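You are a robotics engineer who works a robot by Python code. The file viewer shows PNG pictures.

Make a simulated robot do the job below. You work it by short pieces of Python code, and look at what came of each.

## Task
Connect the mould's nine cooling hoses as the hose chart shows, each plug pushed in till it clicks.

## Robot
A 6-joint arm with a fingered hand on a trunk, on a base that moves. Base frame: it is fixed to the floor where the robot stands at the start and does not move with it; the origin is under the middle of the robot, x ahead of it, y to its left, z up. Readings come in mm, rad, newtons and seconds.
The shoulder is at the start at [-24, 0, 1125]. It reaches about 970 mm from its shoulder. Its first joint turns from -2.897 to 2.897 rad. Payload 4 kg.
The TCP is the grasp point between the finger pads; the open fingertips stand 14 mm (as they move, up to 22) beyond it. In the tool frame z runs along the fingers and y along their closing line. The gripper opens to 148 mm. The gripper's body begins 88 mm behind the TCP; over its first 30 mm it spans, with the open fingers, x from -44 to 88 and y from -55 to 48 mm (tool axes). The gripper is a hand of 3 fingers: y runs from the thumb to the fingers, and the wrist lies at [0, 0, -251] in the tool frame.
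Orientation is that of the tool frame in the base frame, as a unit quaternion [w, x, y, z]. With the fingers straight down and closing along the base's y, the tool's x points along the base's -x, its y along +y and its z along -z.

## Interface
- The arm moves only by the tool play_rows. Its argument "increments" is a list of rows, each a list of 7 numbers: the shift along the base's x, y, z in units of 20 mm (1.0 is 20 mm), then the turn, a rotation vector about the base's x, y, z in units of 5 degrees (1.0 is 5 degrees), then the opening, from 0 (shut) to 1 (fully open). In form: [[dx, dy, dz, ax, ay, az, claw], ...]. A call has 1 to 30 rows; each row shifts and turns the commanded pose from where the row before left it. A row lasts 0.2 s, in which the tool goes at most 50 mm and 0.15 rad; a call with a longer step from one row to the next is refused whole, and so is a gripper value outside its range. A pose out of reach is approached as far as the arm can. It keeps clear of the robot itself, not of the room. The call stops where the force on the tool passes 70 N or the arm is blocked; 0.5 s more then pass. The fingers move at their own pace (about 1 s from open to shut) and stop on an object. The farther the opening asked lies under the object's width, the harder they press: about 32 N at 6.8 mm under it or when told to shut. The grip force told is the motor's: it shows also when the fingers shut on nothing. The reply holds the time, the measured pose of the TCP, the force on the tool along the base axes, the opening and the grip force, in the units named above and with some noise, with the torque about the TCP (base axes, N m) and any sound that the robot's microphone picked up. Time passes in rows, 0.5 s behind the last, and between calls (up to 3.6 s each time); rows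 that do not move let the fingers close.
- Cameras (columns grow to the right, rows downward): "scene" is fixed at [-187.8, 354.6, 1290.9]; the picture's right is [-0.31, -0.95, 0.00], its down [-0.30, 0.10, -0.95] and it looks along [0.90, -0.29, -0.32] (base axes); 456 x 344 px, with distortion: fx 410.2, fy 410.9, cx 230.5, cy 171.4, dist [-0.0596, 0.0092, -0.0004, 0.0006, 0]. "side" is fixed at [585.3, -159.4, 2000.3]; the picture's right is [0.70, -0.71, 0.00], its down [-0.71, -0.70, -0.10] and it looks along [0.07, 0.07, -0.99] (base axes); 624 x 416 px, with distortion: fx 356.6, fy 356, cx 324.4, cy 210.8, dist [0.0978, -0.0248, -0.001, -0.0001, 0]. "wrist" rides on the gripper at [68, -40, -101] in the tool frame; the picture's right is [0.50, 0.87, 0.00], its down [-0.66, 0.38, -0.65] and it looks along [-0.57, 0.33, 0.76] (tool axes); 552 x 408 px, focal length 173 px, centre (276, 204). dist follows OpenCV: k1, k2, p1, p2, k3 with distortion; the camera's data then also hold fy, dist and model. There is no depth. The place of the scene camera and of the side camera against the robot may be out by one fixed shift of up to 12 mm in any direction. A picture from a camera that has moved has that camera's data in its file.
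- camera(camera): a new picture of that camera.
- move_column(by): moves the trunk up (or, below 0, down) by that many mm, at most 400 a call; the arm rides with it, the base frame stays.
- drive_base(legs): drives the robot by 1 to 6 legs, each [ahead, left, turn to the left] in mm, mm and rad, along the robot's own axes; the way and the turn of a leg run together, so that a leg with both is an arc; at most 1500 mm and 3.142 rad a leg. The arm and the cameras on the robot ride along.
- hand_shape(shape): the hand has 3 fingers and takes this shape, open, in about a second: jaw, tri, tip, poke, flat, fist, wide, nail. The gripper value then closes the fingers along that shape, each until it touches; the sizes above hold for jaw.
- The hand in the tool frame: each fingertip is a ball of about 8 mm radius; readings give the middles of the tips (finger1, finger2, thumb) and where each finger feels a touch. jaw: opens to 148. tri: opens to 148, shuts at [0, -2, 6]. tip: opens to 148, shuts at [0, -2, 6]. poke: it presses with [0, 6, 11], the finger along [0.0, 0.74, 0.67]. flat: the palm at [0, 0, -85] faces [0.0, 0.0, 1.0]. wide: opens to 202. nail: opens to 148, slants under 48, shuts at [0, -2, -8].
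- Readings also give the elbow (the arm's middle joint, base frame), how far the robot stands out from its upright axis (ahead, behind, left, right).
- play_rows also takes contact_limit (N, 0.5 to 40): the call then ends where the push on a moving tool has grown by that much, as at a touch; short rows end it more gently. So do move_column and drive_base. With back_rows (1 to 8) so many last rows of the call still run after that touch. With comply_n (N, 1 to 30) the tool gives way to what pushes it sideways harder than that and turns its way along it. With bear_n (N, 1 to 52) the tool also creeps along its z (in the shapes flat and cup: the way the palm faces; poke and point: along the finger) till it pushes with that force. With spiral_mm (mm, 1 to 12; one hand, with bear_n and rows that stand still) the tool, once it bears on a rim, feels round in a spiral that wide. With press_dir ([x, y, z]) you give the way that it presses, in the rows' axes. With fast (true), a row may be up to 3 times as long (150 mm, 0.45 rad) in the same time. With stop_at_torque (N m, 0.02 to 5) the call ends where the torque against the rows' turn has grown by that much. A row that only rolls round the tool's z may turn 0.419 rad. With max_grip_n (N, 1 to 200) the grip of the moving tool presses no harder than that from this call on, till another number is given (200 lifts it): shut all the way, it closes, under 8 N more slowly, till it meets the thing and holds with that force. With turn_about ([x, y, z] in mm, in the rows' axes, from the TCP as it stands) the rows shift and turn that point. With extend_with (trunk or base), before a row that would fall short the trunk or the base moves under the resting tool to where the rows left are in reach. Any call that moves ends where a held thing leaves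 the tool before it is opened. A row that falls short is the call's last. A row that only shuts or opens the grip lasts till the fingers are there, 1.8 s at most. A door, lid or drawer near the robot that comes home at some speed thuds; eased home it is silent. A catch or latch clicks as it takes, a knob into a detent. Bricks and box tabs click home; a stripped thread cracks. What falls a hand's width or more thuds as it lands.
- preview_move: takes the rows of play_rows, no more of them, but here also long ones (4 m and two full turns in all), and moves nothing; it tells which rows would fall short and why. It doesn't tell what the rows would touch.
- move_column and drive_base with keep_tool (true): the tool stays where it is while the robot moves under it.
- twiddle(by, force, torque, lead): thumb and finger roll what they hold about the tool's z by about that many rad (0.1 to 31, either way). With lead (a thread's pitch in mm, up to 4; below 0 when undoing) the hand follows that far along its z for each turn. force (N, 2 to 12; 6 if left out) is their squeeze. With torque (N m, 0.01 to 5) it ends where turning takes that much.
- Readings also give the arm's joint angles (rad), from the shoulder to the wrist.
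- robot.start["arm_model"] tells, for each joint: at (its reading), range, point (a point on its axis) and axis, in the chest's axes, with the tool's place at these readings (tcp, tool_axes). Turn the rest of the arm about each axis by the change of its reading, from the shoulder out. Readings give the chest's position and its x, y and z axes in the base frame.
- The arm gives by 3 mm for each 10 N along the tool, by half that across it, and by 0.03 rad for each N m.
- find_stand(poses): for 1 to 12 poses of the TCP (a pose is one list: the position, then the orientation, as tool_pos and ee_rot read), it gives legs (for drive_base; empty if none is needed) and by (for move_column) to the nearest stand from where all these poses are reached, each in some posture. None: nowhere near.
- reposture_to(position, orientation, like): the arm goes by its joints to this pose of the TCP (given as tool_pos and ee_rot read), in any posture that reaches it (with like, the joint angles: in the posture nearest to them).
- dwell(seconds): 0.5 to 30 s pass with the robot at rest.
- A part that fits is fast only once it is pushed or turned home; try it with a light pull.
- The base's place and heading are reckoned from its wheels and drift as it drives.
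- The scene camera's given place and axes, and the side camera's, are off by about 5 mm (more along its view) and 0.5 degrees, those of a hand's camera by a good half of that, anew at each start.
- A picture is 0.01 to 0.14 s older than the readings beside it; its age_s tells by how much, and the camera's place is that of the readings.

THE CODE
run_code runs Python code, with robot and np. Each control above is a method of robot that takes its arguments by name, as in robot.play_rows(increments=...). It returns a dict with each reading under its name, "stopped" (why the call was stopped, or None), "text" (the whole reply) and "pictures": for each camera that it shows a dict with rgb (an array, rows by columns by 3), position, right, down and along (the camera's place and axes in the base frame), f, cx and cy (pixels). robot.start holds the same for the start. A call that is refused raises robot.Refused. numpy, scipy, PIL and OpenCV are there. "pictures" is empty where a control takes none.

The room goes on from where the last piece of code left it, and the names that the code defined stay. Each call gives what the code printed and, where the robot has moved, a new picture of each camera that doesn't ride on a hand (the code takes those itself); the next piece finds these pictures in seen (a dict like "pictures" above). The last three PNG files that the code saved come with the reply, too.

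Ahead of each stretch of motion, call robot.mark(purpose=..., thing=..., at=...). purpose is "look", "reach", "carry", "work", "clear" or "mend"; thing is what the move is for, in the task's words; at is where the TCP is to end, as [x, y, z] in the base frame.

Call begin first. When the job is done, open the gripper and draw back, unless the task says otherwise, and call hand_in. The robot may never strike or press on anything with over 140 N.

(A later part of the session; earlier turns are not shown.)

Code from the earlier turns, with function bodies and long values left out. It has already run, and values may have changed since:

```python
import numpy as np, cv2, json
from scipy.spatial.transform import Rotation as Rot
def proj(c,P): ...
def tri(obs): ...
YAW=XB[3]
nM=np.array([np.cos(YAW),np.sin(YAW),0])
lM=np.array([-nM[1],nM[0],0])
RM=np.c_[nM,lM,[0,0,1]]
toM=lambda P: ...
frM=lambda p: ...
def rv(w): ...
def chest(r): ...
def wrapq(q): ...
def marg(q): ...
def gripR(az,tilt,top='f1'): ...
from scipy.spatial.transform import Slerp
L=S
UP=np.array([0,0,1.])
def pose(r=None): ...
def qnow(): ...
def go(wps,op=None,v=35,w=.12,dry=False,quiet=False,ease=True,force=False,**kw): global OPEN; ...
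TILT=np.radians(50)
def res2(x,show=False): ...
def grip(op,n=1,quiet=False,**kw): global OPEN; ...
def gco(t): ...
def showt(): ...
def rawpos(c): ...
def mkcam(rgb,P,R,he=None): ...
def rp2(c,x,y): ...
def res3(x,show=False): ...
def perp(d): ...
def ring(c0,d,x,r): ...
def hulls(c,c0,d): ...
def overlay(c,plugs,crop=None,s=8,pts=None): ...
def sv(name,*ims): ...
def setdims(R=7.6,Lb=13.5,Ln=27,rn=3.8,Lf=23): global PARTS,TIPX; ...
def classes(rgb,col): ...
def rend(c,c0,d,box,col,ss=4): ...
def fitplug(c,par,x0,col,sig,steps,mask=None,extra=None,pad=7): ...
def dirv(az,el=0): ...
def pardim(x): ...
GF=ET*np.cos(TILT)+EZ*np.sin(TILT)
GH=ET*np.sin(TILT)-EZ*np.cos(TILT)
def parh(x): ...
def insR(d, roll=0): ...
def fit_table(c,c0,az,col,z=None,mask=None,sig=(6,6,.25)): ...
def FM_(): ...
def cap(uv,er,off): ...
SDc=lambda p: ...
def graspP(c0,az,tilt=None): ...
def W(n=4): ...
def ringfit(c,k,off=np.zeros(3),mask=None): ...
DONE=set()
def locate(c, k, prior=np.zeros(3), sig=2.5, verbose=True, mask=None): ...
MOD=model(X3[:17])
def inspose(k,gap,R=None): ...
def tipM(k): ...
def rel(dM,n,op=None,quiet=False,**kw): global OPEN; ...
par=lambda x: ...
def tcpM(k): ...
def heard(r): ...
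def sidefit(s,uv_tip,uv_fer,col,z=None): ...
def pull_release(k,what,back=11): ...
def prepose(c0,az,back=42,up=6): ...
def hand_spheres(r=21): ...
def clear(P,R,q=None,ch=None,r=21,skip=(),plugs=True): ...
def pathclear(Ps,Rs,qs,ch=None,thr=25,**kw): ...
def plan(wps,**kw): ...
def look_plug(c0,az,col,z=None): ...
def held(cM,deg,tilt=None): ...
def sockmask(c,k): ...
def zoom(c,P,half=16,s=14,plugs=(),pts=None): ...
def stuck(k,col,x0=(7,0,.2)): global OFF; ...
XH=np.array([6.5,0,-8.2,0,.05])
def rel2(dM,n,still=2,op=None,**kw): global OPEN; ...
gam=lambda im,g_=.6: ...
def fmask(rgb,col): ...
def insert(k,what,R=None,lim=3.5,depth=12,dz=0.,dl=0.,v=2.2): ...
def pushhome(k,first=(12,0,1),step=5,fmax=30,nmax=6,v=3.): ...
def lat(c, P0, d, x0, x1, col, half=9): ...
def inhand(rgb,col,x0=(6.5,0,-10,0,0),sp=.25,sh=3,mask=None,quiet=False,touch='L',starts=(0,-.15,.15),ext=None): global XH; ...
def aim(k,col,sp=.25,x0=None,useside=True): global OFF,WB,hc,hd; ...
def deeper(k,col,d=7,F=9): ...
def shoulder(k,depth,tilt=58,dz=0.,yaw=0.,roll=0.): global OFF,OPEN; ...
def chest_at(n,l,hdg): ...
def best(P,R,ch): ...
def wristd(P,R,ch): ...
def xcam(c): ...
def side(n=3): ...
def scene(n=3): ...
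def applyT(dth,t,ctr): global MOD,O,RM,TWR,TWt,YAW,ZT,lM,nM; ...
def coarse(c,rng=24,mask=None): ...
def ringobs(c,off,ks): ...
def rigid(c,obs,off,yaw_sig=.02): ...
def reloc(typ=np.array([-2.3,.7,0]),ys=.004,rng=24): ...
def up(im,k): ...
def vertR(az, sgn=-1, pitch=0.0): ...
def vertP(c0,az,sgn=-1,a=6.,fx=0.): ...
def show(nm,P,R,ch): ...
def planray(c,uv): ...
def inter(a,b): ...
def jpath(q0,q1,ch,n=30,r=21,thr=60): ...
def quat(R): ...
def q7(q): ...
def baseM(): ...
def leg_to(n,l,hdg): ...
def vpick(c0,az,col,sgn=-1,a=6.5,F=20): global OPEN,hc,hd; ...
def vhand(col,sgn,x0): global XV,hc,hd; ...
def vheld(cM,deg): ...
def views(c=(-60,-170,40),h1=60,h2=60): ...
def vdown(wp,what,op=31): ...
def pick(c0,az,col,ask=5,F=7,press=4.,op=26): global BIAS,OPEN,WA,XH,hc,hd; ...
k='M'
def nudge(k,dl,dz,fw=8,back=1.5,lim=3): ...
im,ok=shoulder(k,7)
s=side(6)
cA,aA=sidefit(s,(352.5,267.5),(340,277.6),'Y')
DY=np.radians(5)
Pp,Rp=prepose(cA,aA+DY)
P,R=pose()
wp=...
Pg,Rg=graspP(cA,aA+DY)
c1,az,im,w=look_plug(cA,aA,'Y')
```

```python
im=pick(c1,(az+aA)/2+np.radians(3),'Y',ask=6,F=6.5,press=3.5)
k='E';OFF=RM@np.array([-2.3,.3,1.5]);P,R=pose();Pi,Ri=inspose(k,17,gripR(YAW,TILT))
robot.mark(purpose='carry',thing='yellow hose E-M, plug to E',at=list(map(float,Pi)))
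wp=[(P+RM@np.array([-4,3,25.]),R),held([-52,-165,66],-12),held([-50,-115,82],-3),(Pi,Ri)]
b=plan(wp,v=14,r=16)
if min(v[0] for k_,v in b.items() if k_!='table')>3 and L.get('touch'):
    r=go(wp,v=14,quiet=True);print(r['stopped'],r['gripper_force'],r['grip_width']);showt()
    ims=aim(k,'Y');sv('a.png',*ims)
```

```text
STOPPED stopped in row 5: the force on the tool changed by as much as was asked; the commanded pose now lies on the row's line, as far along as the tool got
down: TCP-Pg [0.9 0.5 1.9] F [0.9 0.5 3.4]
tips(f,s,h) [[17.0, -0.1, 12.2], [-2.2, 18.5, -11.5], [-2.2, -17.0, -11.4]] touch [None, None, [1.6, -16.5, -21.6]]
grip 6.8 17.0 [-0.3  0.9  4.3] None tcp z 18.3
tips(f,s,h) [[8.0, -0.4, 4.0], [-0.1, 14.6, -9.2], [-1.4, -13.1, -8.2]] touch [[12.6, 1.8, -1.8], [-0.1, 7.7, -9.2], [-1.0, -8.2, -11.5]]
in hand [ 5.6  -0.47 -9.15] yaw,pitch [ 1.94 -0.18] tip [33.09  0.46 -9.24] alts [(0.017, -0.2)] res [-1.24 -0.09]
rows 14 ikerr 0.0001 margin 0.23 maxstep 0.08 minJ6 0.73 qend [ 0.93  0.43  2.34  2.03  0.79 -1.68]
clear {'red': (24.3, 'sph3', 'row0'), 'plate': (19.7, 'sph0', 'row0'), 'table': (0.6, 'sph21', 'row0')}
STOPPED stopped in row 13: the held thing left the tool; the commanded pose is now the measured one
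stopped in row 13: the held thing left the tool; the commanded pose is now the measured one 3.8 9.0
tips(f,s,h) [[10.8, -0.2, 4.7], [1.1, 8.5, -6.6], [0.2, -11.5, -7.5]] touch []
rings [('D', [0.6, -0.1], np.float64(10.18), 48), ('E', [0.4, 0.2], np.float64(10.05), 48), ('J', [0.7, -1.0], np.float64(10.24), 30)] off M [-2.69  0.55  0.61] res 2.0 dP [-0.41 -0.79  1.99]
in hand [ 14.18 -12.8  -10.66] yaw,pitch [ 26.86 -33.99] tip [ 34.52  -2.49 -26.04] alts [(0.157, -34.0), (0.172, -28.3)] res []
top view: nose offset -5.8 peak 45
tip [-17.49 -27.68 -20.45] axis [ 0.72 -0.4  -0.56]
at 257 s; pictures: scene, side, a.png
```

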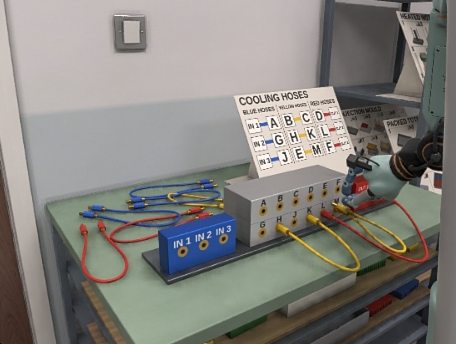

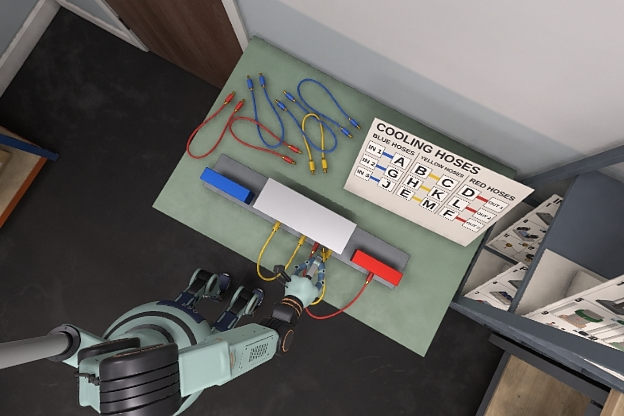

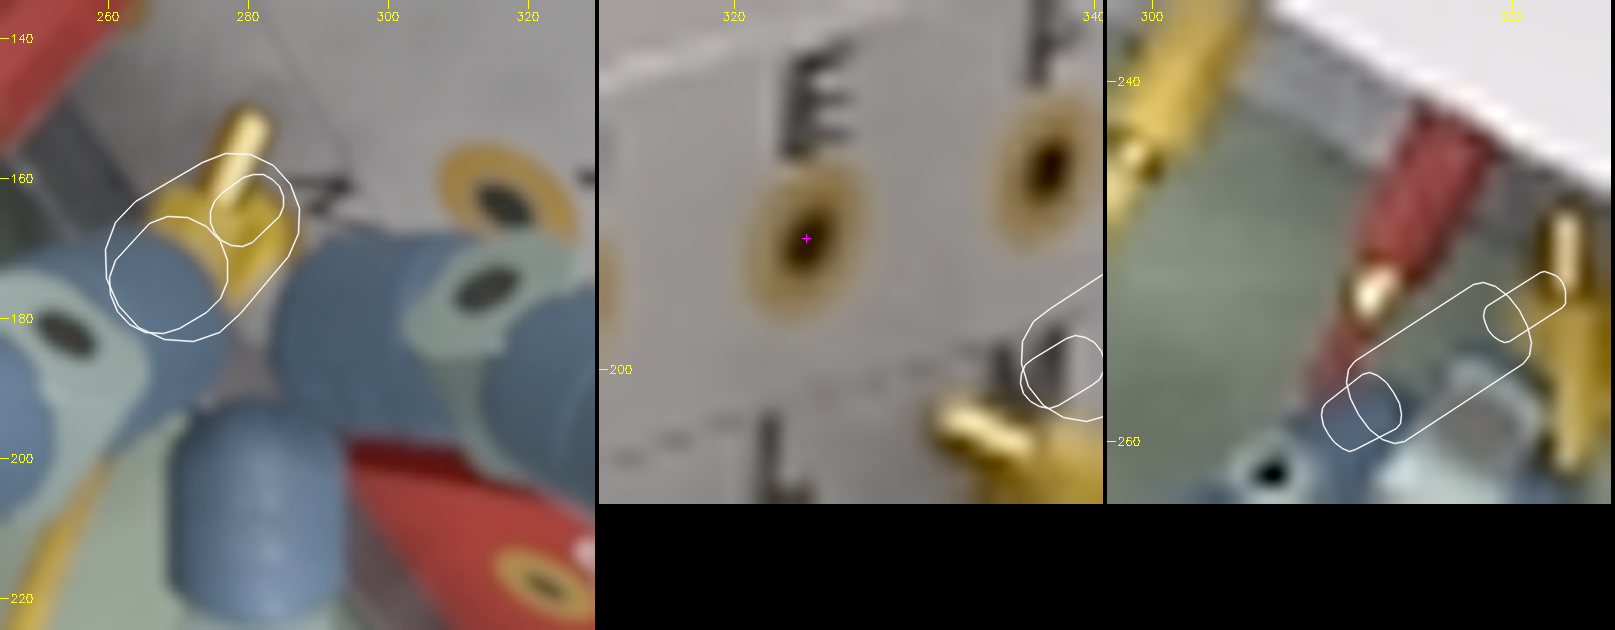

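```python
sc=scene();s=side(6);w=W(6)
sv('a.png',gam(zoom(sc,frM([-40,-115,40]),28,15),.8),gam(zoom(s,frM([-40,-115,40]),28,15),.8));sv('b.png',up(w['rgb'],3));print(toM(pose()[0]))
```

```text
[-54.54 -96.77  89.43]
at 257 s; pictures: a.png, b.png
```

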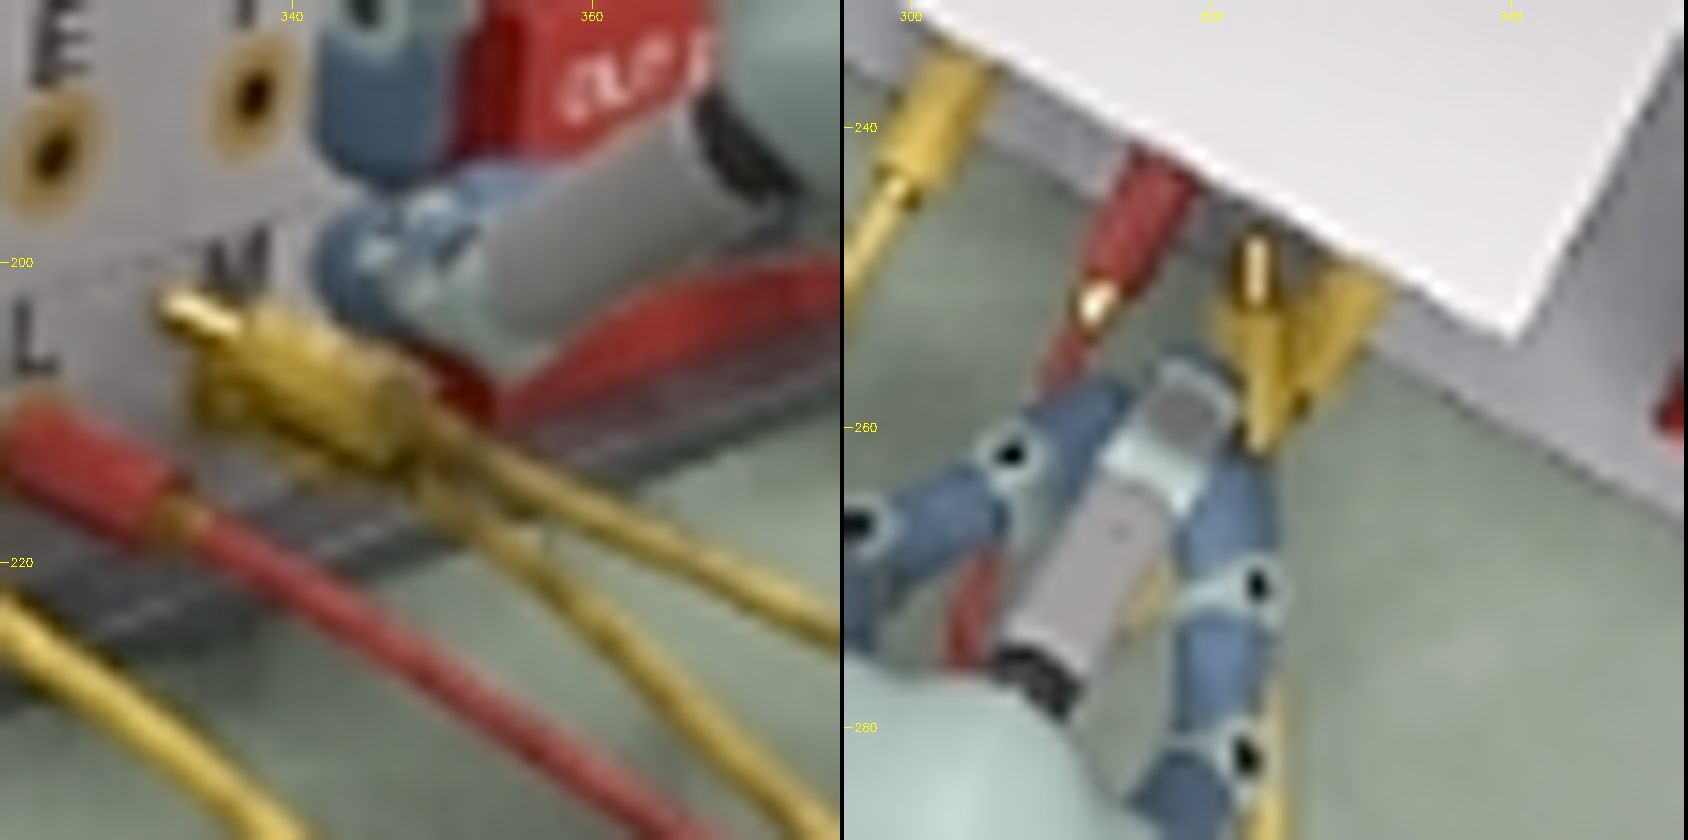

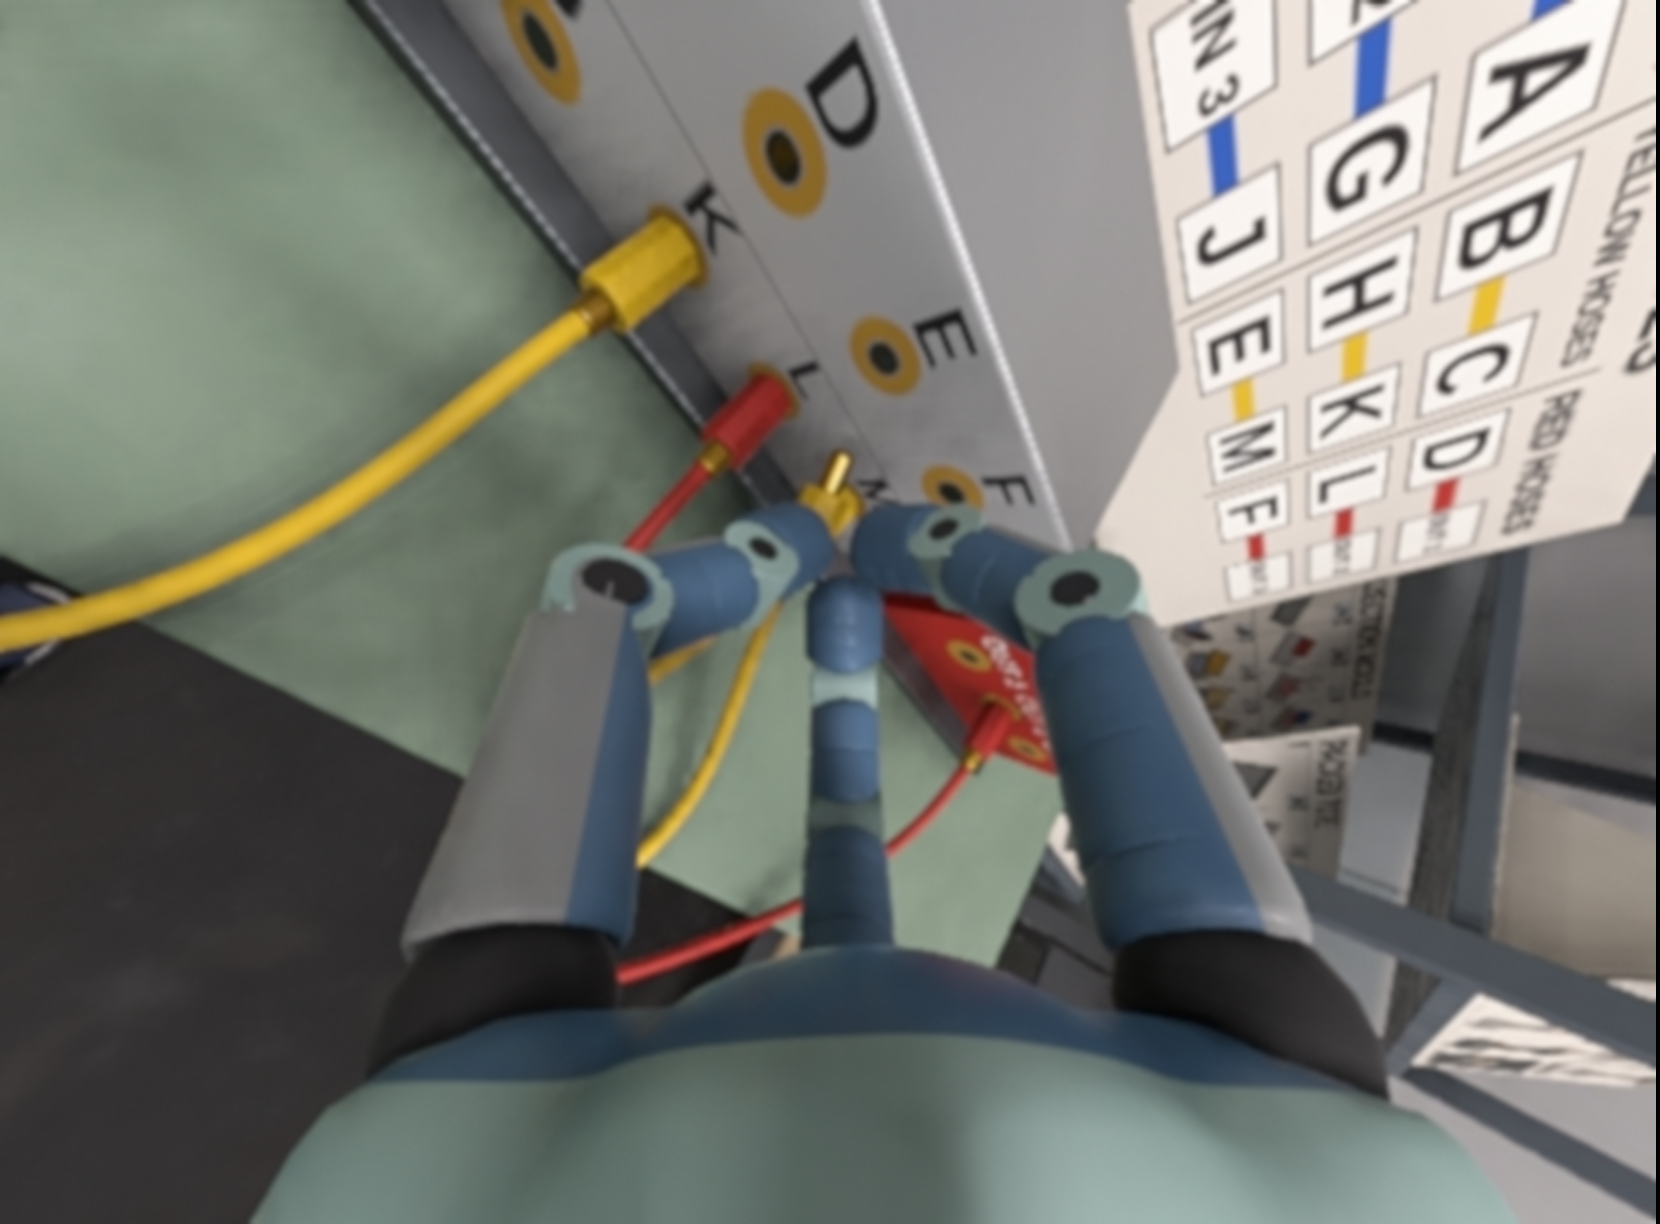

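```python
o=locate(w,'E',OFF);w['position']=w['position']-o
A=tri([(sc,(331.7,202.5)),(s,(323,247.3)),(w,(281,150.3))]);print(toM(A[0]),A[1])
B=tri([(sc,(336.3,204.7)),(s,(323,252.2)),(w,(276.7,164))]);print(toM(B[0]),B[1])
C_=tri([(sc,(347.5,209)),(s,(323.4,261.3))]);print(toM(C_[0]),C_[1])
d=A[0]-C_[0];print(np.linalg.norm(d),np.degrees(np.arctan2(d@lM,d@nM)),np.degrees(np.arcsin(d[2]/np.linalg.norm(d))))
d/=np.linalg.norm(d);c0=A[0]-TIPX*d;pl=[(c0,d),(MOD['M']-14.5*nM,nM)];print(toM(c0))
sv('a.png',gam(zoom(sc,frM([-30,-110,40]),18,15,plugs=pl),.8),gam(zoom(s,frM([-30,-110,40]),18,15,plugs=pl),.8),overlay(w,pl,(245,135,310,200),8))
```

```text
rings [('D', [0.6, 0.3], np.float64(10.15), 48), ('E', [0.5, 0.6], np.float64(10.01), 48), ('J', [0.5, -0.5], np.float64(10.21), 30)] off M [-2.7   0.55  0.61] res 1.9 dP [-0.41 -0.79  1.99]
[ -5.67 -91.01  55.53] [array([-0. , -0.1]), array([-0. , -0.1]), array([-0.2,  0.6])]
[-17.09 -97.37  52.8 ] [array([ 0.8, -0.2]), array([-0. , -0.7]), array([-1. ,  0.2])]
[ -40.59 -111.12   46.29] [array([1.1, 0.1]), array([-0.1, -0.8])]
41.34462444894809 29.93436400457795 12.90971041600004
[ -28.9  -104.38   49.39]
at 257 s; pictures: a.png
```

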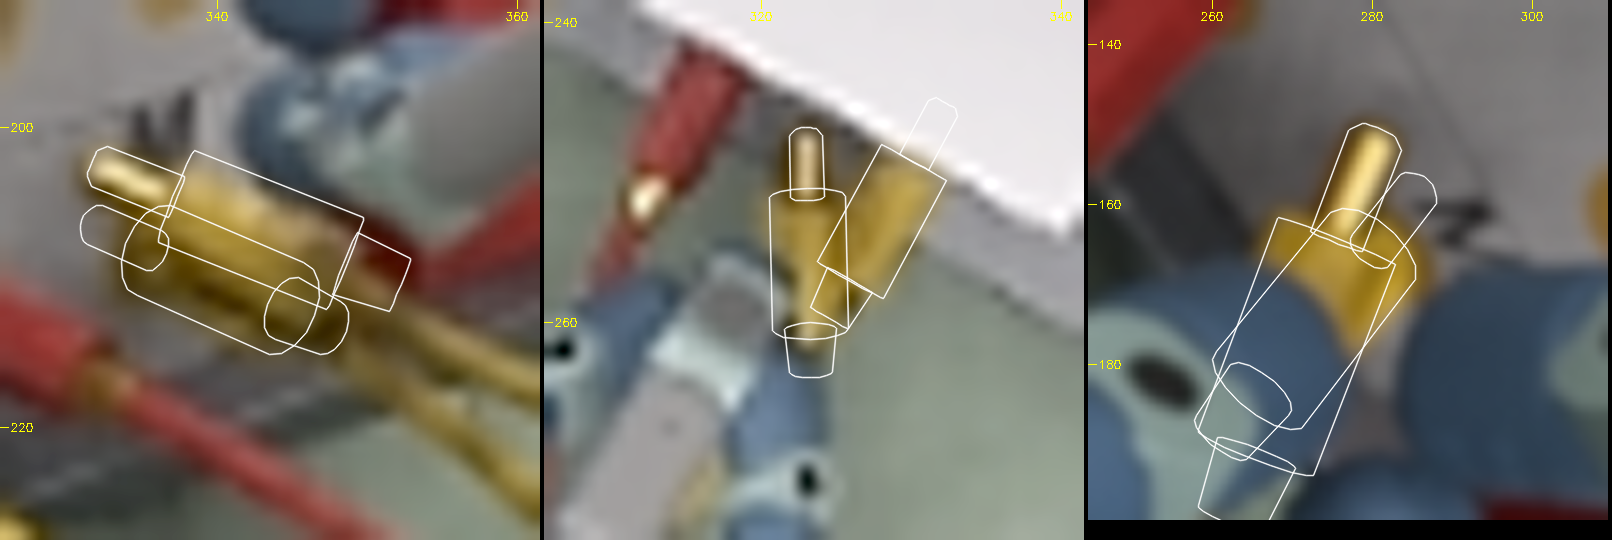

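```python
def airR(d,roll=0.,tilt=None):
    az=np.arctan2(d[1],d[0]);el=np.arcsin(d[2]);return rv(d*np.radians(roll))@gripR(az,(TILT if tilt is None else np.radians(tilt))+el)
def airP(c0,d,roll=0.,h=-7.3,f=6.5,tilt=None):
    R=airR(d,roll,tilt);return np.array(c0)-R@(GF*f+GH*h),R
cE,dE=c0.copy(),d.copy()
Pg,Rg=airP(cE+OFF,dE,-14);Pp=Pg-20*Rg[:,2]+9*UP
P,R=pose();wp=[((P+Pp)/2+RM@np.array([-8,0,6.]),Slerp([0,1],Rot.from_matrix([R,Rg]))(.7).as_matrix()),(Pp,Rg)]
b=plan(wp,v=12,r=22);print({k_:(round(v[0],1),v[1]) for k_,v in clear(Pg,Rg,r=21).items() if v[0]<25})
robot.mark(purpose='mend',thing='yellow hose E-M, slipped plug',at=list(map(float,Pg)))
r=go(wp,op=27/148,v=12,quiet=True)
def airfit(c0,d,col,k,sig=(2,2,2,.06,.06),use_sock=True):
    w=W(6);o=locate(w,k,OFF,verbose=True) if use_sock else OFF
    par=lambda x:(np.array(x[:3]),dirv(x[3],x[4]))
    x,e=fitplug(w,par,list(c0+o)+[np.arctan2(d[1],d[0]),np.arcsin(d[2])],col,sig,[.3,.3,.3,.015,.015],fmask(w['rgb'],col))
    c,dd=par(x);print('air fit',toM(c-o),np.degrees([wrapq(x[3]-YAW),x[4]]),'e %.3f'%e);return c,dd,o,w
w=W(6);o=locate(w,'E',OFF);sc=scene();s=side(4)
pl=[(cE,dE)]
sv('a.png',overlay(w,[(cE+o,dE),(MOD['M']+o-14.5*nM,nM)],(235,115,335,225),6),gam(zoom(sc,frM([-30,-110,40]),18,15,plugs=pl),.8),gam(zoom(s,frM([-30,-110,40]),18,15,plugs=pl),.8))
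```

```text
rows 7 ikerr 0.0000 margin 0.28 maxstep 0.09 minJ6 0.78 qend [ 1.13  0.74  2.03  1.62  1.2  -2.  ]
clear {'plugM': (22.3, 'sph10', 'row7')}
{'mould': (np.float64(19.8), 0), 'plugM': (np.float64(2.3), 10), 'plugL': (np.float64(11.3), 20)}
rings [('D', [0.7, -0.3], np.float64(10.22), 48), ('E', [0.3, -0.2], np.float64(10.1), 48), ('J', [0.6, -1.0], np.float64(10.08), 28)] off M [-3.51  0.28  0.07] res 1.3 dP [ 0.21 -1.53  1.9 ]
at 258 s; pictures: scene, side, a.png
```

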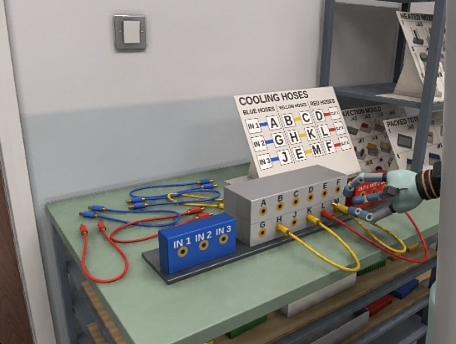

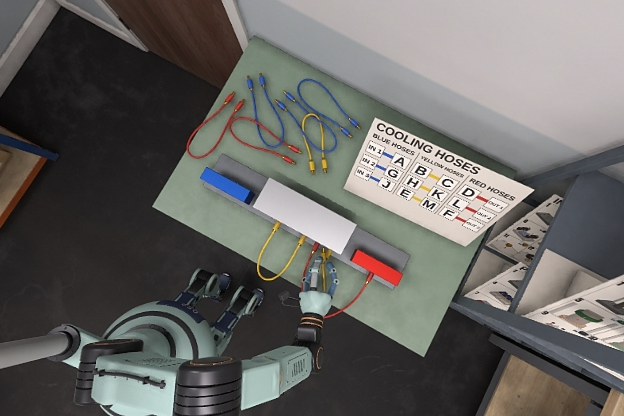

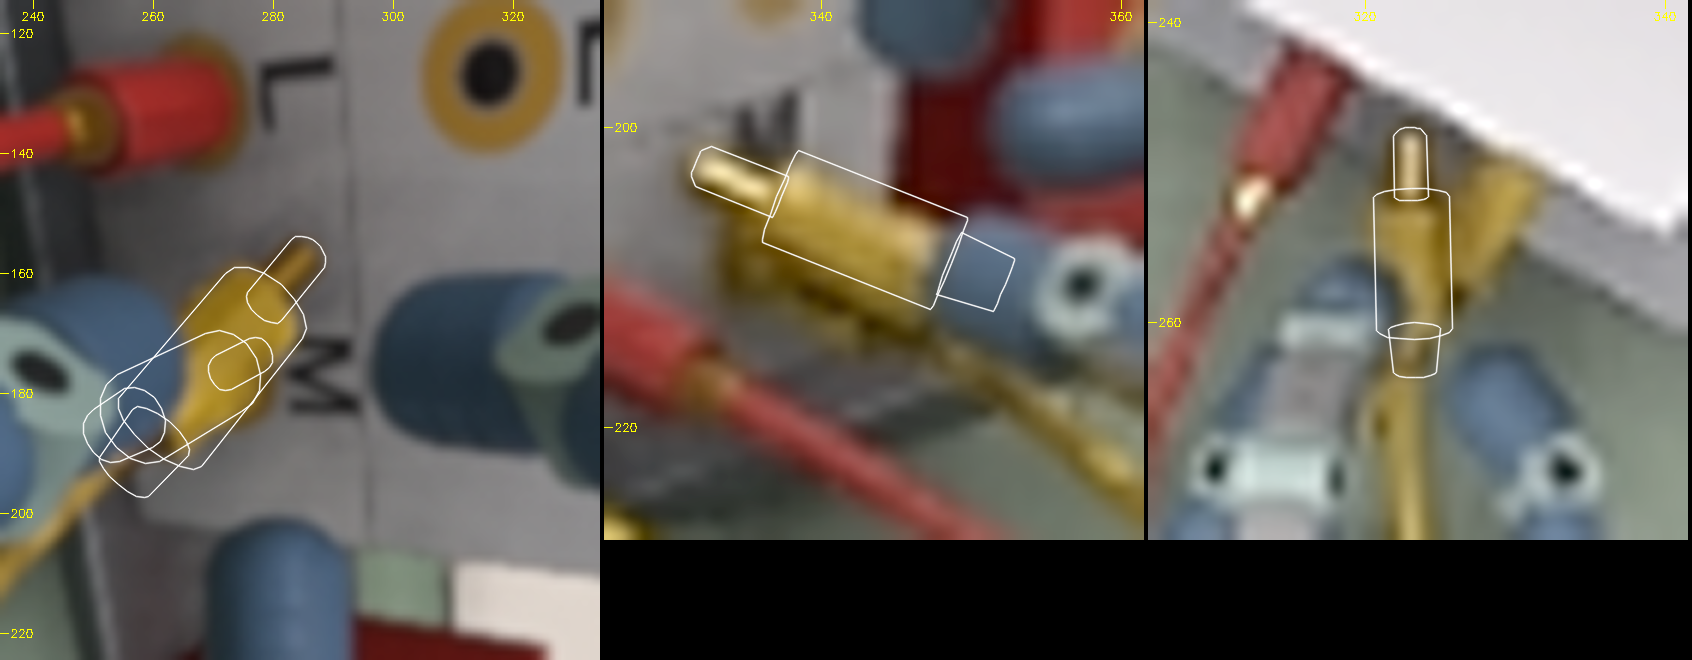

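```python
Pg,Rg=airP(cE+o+RM@np.array([-.3,.5,-1.2]),dE,-14)
r=go([(Pg-6*Rg[:,2]+1.5*UP,Rg),(Pg,Rg)],v=5,ease=False,contact_limit=3.5,quiet=True);print(((pose()[0]-Pg)@RM).round(1),FM_());showt()
r=grip(5/148,4,quiet=True,max_grip_n=8);print(r['gripper_force'],r['grip_width'],FM_());showt()
w=W(4);hc,hd,im=inhand(w['rgb'],'Y',x0=(6.5,0,-7.3,0,0),sp=.1);sc=scene()
P,R=pose();sv('a.png',im,gam(zoom(sc,frM([-30,-110,40]),18,15,plugs=[(P+R@hc-o,R@hd)]),.8))
```

```text
[ 1.2 -1.2  0.5] [ 0.14 -0.25  0.8 ]
tips(f,s,h) [[18.7, -0.1, 13.2], [-1.8, 18.3, -11.2], [-2.6, -19.0, -12.1]] touch []
6.0 20.4 [-0.07 -0.85  0.54]
tips(f,s,h) [[11.5, -0.2, 6.8], [0.5, 14.2, -7.8], [-1.7, -14.4, -9.5]] touch [[12.3, -0.5, 0.6], [0.6, 8.5, -9.5], [-1.9, -7.8, -7.4]]
in hand [ 7.92 -0.67 -7.39] yaw,pitch [ 1.13 -2.61] tip [35.38 -0.13 -8.64] alts [(0.08, -2.6), (0.081, -2.4), (0.083, -2.9)] res [-3.32 -1.48]
at 261 s; pictures: scene, side, a.png
```

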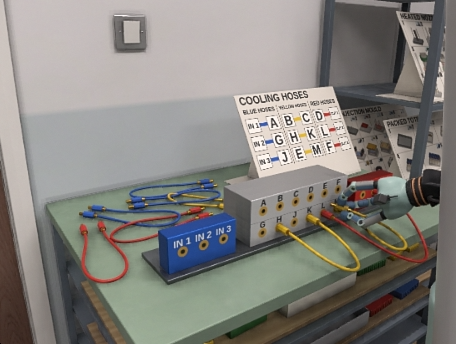

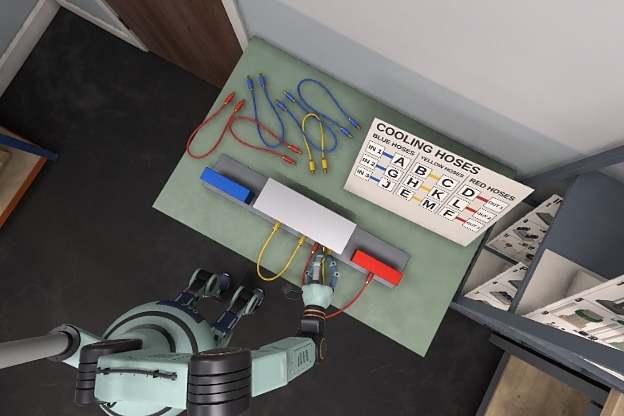

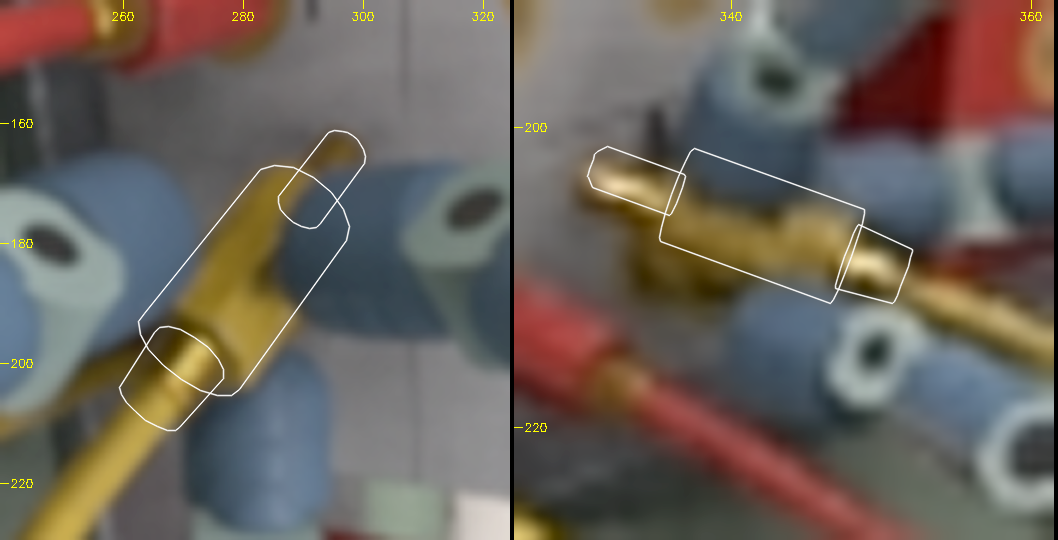

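```python
k='E';OFF=RM@np.array([-2.8,.4,1.]);P,R=pose();Ri=rv(nM*np.radians(-6))@gripR(YAW,TILT);Pi,Ri=inspose(k,16,Ri)
robot.mark(purpose='carry',thing='yellow hose E-M, plug to E',at=list(map(float,Pi)))
sl=Slerp([0,1],Rot.from_matrix([R,Ri]))
wp=[(P+RM@np.array([-9,6,17.]),sl(.2).as_matrix()),(Pi,Ri)]
b=plan(wp,v=11,w=.1,r=16)
r=go(wp,v=11,w=.1,quiet=True);print(r['stopped'],r['gripper_force'],r['grip_width']);showt()
ims=aim(k,'Y');sv('a.png',*ims)
```

```text
rows 9 ikerr 0.0000 margin 0.18 maxstep 0.09 minJ6 0.78 qend [ 0.9   0.41  2.38  2.18  0.78 -1.87]
clear {'mould': (21.3, 'sph0', 'row0'), 'plugM': (1.1, 'sph10', 'row0'), 'plugL': (14.5, 'sph21', 'row0')}
None 5.2 20.3
tips(f,s,h) [[10.1, -1.0, 6.8], [0.1, 13.4, -8.5], [-1.7, -14.4, -9.5]] touch [[13.7, -1.4, 0.5], [-0.6, 8.6, -8.7], [-1.9, -8.7, -8.0]]
rings [('C', [-0.1, 0.6], np.float64(10.12), 30), ('D', [0.1, 1.0], np.float64(10.03), 48), ('E', [0.4, 1.4], np.float64(9.91), 35), ('J', [-0.0, 0.3], np.float64(10.17), 48)] off M [-2.52  0.24  1.19] res 1.8 dP [-0.02 -0.94  0.99]
in hand [ 9.64 -0.81 -8.22] yaw,pitch [-0.44 -5.35] tip [ 37.02  -1.03 -10.78] alts [(0.027, -5.4), (0.028, -4.9)] res [-1.91 -2.86]
top view: nose offset -2.7 peak 49
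in hand [10.99  0.01 -9.26] yaw,pitch [ 1.41 -7.73] tip [ 38.23   0.68 -12.96] alts [(0.042, -7.7)] res [-0.65 -4.52 -2.57]
tip [-13.9   -0.54  -4.83] axis [ 0.99 -0.03 -0.13]
at 264 s; pictures: scene, side, a.png
```

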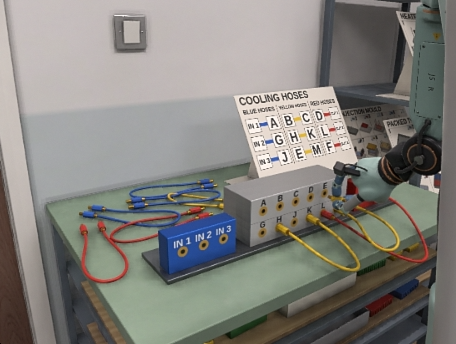

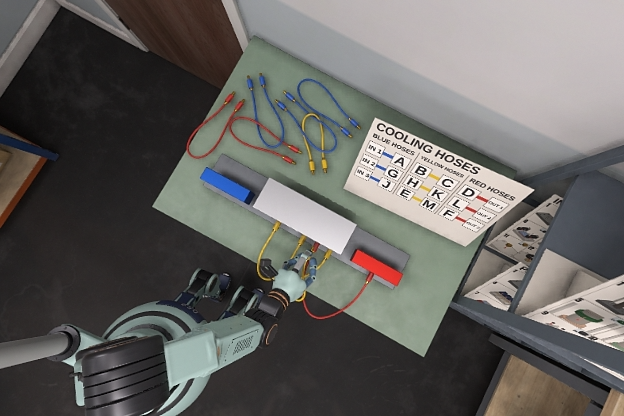

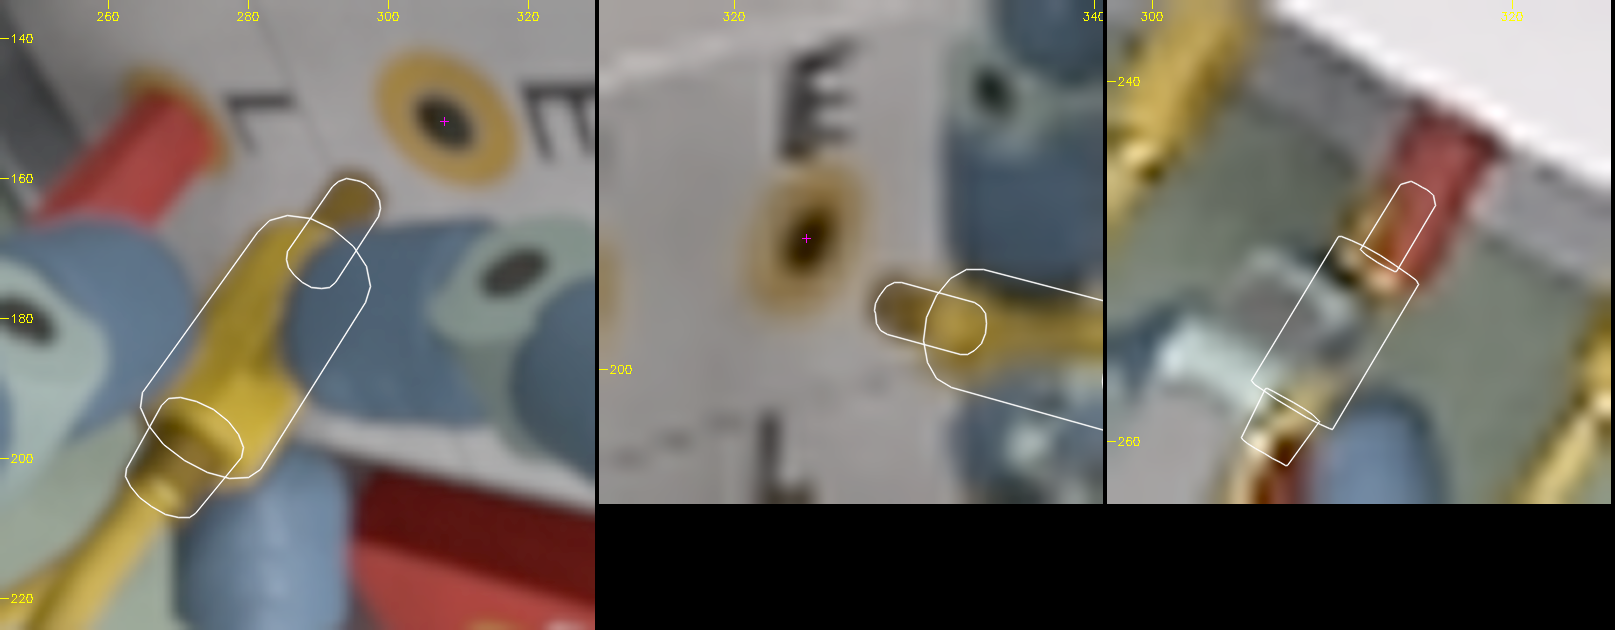

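```python
def show3(k,hc,hd,w,sc,s,sz=22):
    P,R=pose();pl=[(P+R@hc-OFF,R@hd)]
    return [gam(overlay(w,[(P+R@hc,R@hd)],(250,135,325,220),7,proj(w,[MOD[k]+OFF])),.7),gam(zoom(sc,MOD[k]-14*nM,10,28,plugs=pl,pts=proj(sc,[MOD[k]])),.8),gam(zoom(s,MOD[k]-24*nM,10,28,plugs=pl),.8)]
w=W(8);sc=scene();s=side(8);OFF=locate(w,k,OFF)
hc,hd,_=inhand(w['rgb'],'Y',x0=(9,-.8,-7.6,0,-.05),sp=.25,mask=sockmask(w,k),starts=(0,));print(tipM(k))
ims=show3(k,hc,hd,w,sc,s);sv('a.png',*ims);sv('b.png',gam(zoom(sc,MOD[k]-14*nM,10,36),.8),gam(zoom(s,MOD[k]-24*nM,10,36),.8))
```

```text
rings [('C', [-0.2, 0.3], np.float64(10.14), 30), ('D', [-0.1, 0.9], np.float64(10.03), 48), ('J', [-0.2, -0.1], np.float64(10.2), 48)] off M [-2.81 -0.19  0.66] res 1.2 dP [-0.49 -1.12  0.99]
in hand [10.64 -1.52 -8.77] yaw,pitch [-5.26 -4.2 ] tip [ 37.95  -4.04 -10.78] alts [(0.029, -4.2)] res [-1.05 -3.54]
[-13.92   4.81  -2.62]
at 269 s; pictures: a.png, b.png
```

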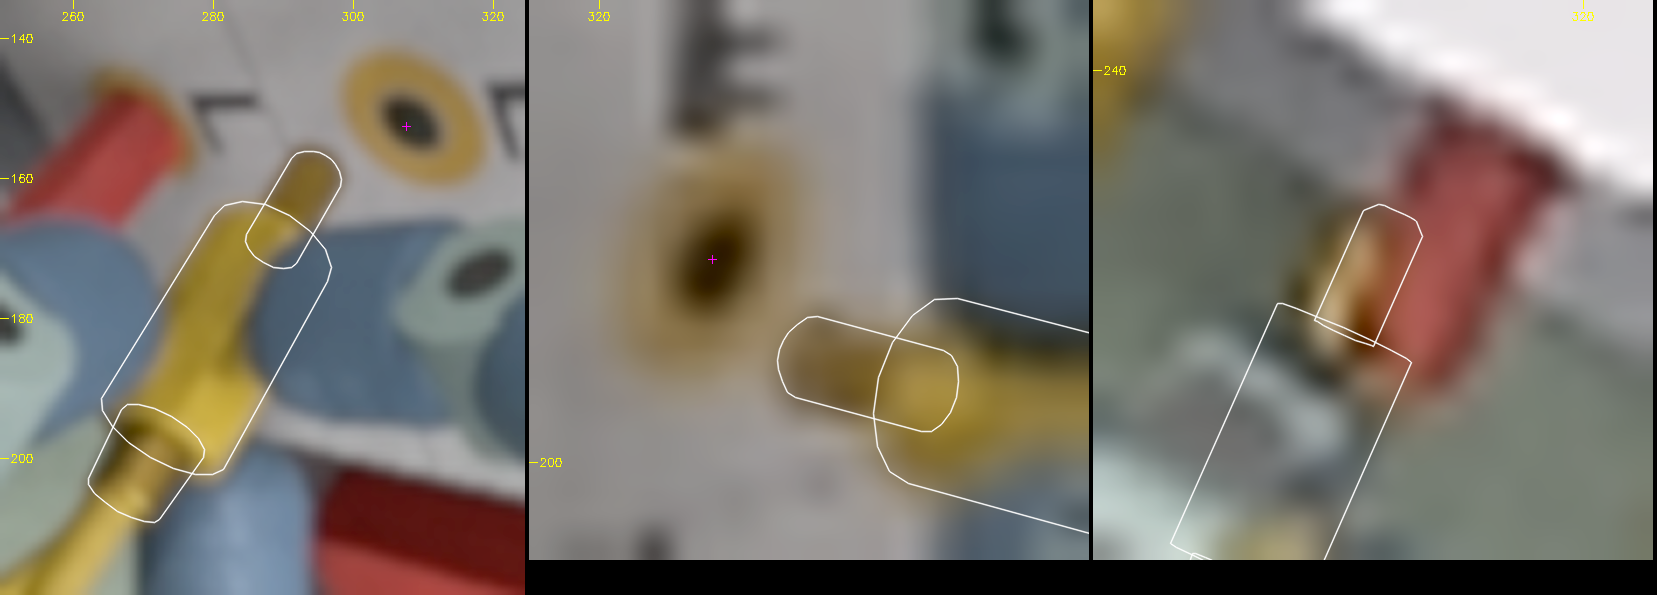

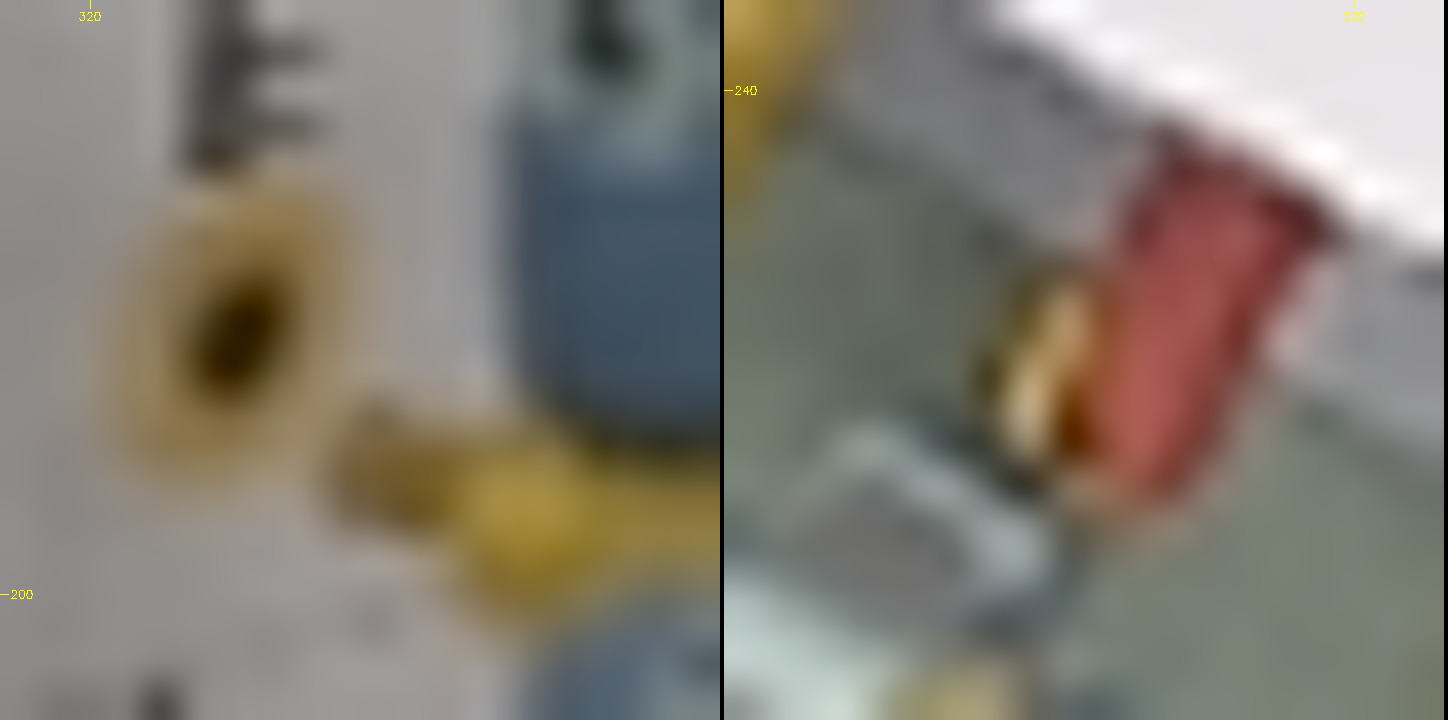

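```python
w=W(3);hc,hd,_=inhand(w['rgb'],'Y',x0=XH,sp=.06,mask=sockmask(w,k));showt();print(tipM(k))
if L.get('touch') and abs(np.degrees(XH[3]))<16:
    Ri=insR(hd,np.radians(-6))
    im,dep,snap=insert(k,'yellow hose E-M',R=Ri,lim=3.5,depth=10,dz=.6,dl=-.6,v=2.6)
    sc=scene();sv('a.png',gam(overlay(w,[],(245,135,330,225),7),.7),im,gam(zoom(sc,MOD[k]-8*nM,10,30,pts=proj(sc,[MOD[k]])),.8))
```

```text
in hand [10.71 -2.1  -8.41] yaw,pitch [-7.9  -1.62] tip [37.94 -5.88 -9.19] alts [(0.025, -1.6)] res [-1.12 -2.74]
tips(f,s,h) [[10.1, -1.0, 6.8], [0.1, 13.4, -8.5], [-1.7, -14.4, -9.5]] touch [[13.7, -1.4, 0.5], [-0.6, 8.6, -8.7], [-1.9, -8.7, -8.0]]
[-13.95   6.81  -1.23]
STOPPED stopped in row 7: the held thing left the tool; the commanded pose is now the measured one
depth 10.2 pinch off axis [-0.9  0.4] F [-0.9  0.6  0. ] [] 5.4 t 275.9
tips(f,s,h) [[11.4, 0.0, 5.2], [1.1, 11.2, -7.4], [-0.1, -9.9, -8.8]] touch []
depth by picture 9.8 [ 0.4  0.5 -0.1]
at 276 s; pictures: scene, side, a.png
```

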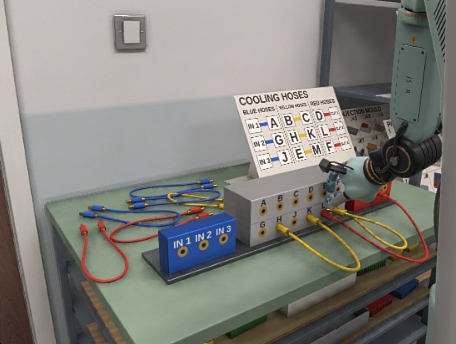

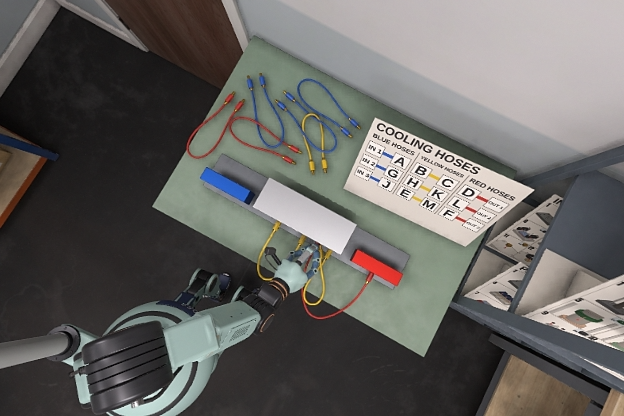

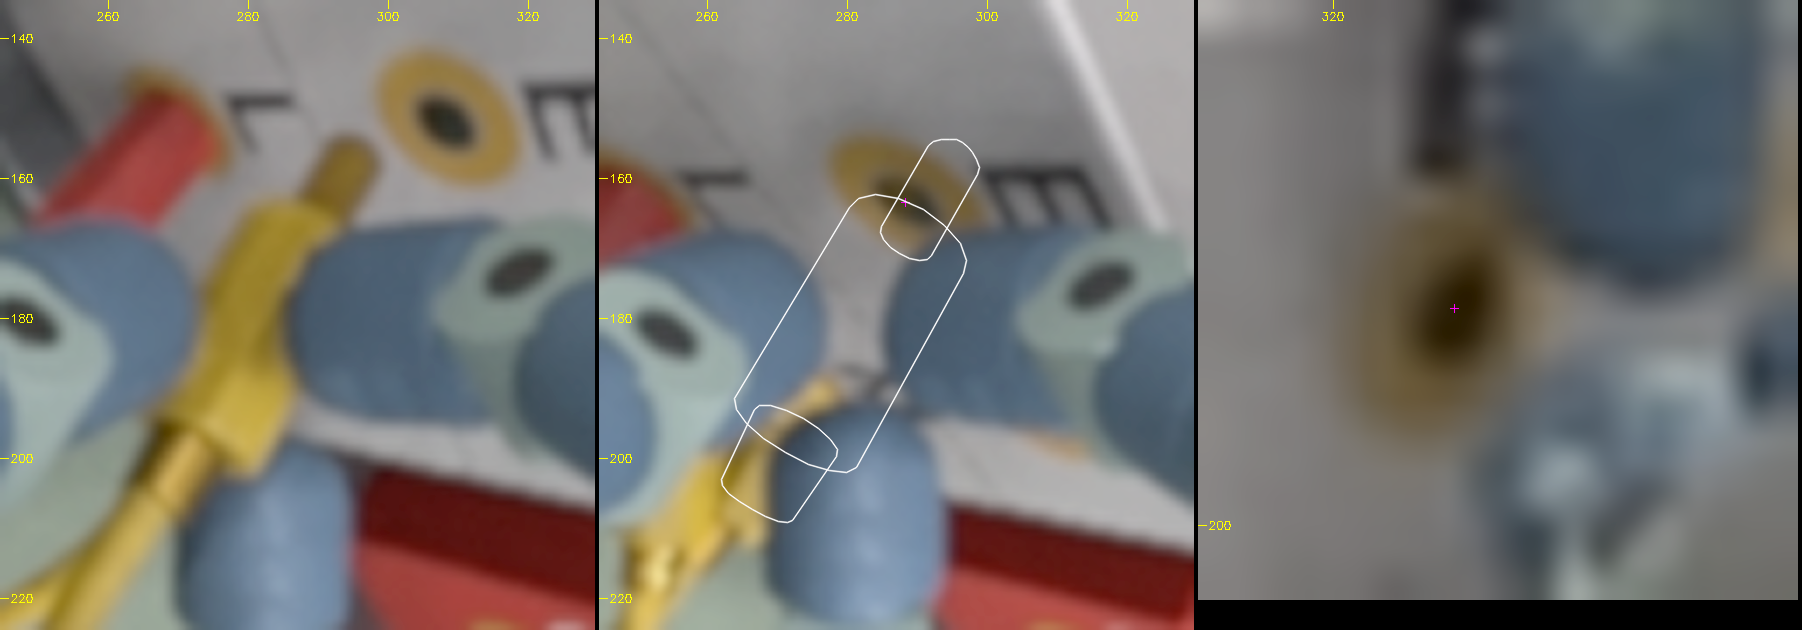

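```python
sc=scene();s=side(6);w=W(6)
sv('a.png',gam(zoom(sc,frM([-70,-115,40]),42,10),.8),gam(zoom(s,frM([-70,-115,40]),42,10),.8));sv('b.png',up(w['rgb'],3));print(toM(pose()[0]),qnow())
```

```text
[-31.28 -69.55  92.73] [ 0.81  0.42  2.4   2.47  0.79 -1.95]
at 276 s; pictures: a.png, b.png
```

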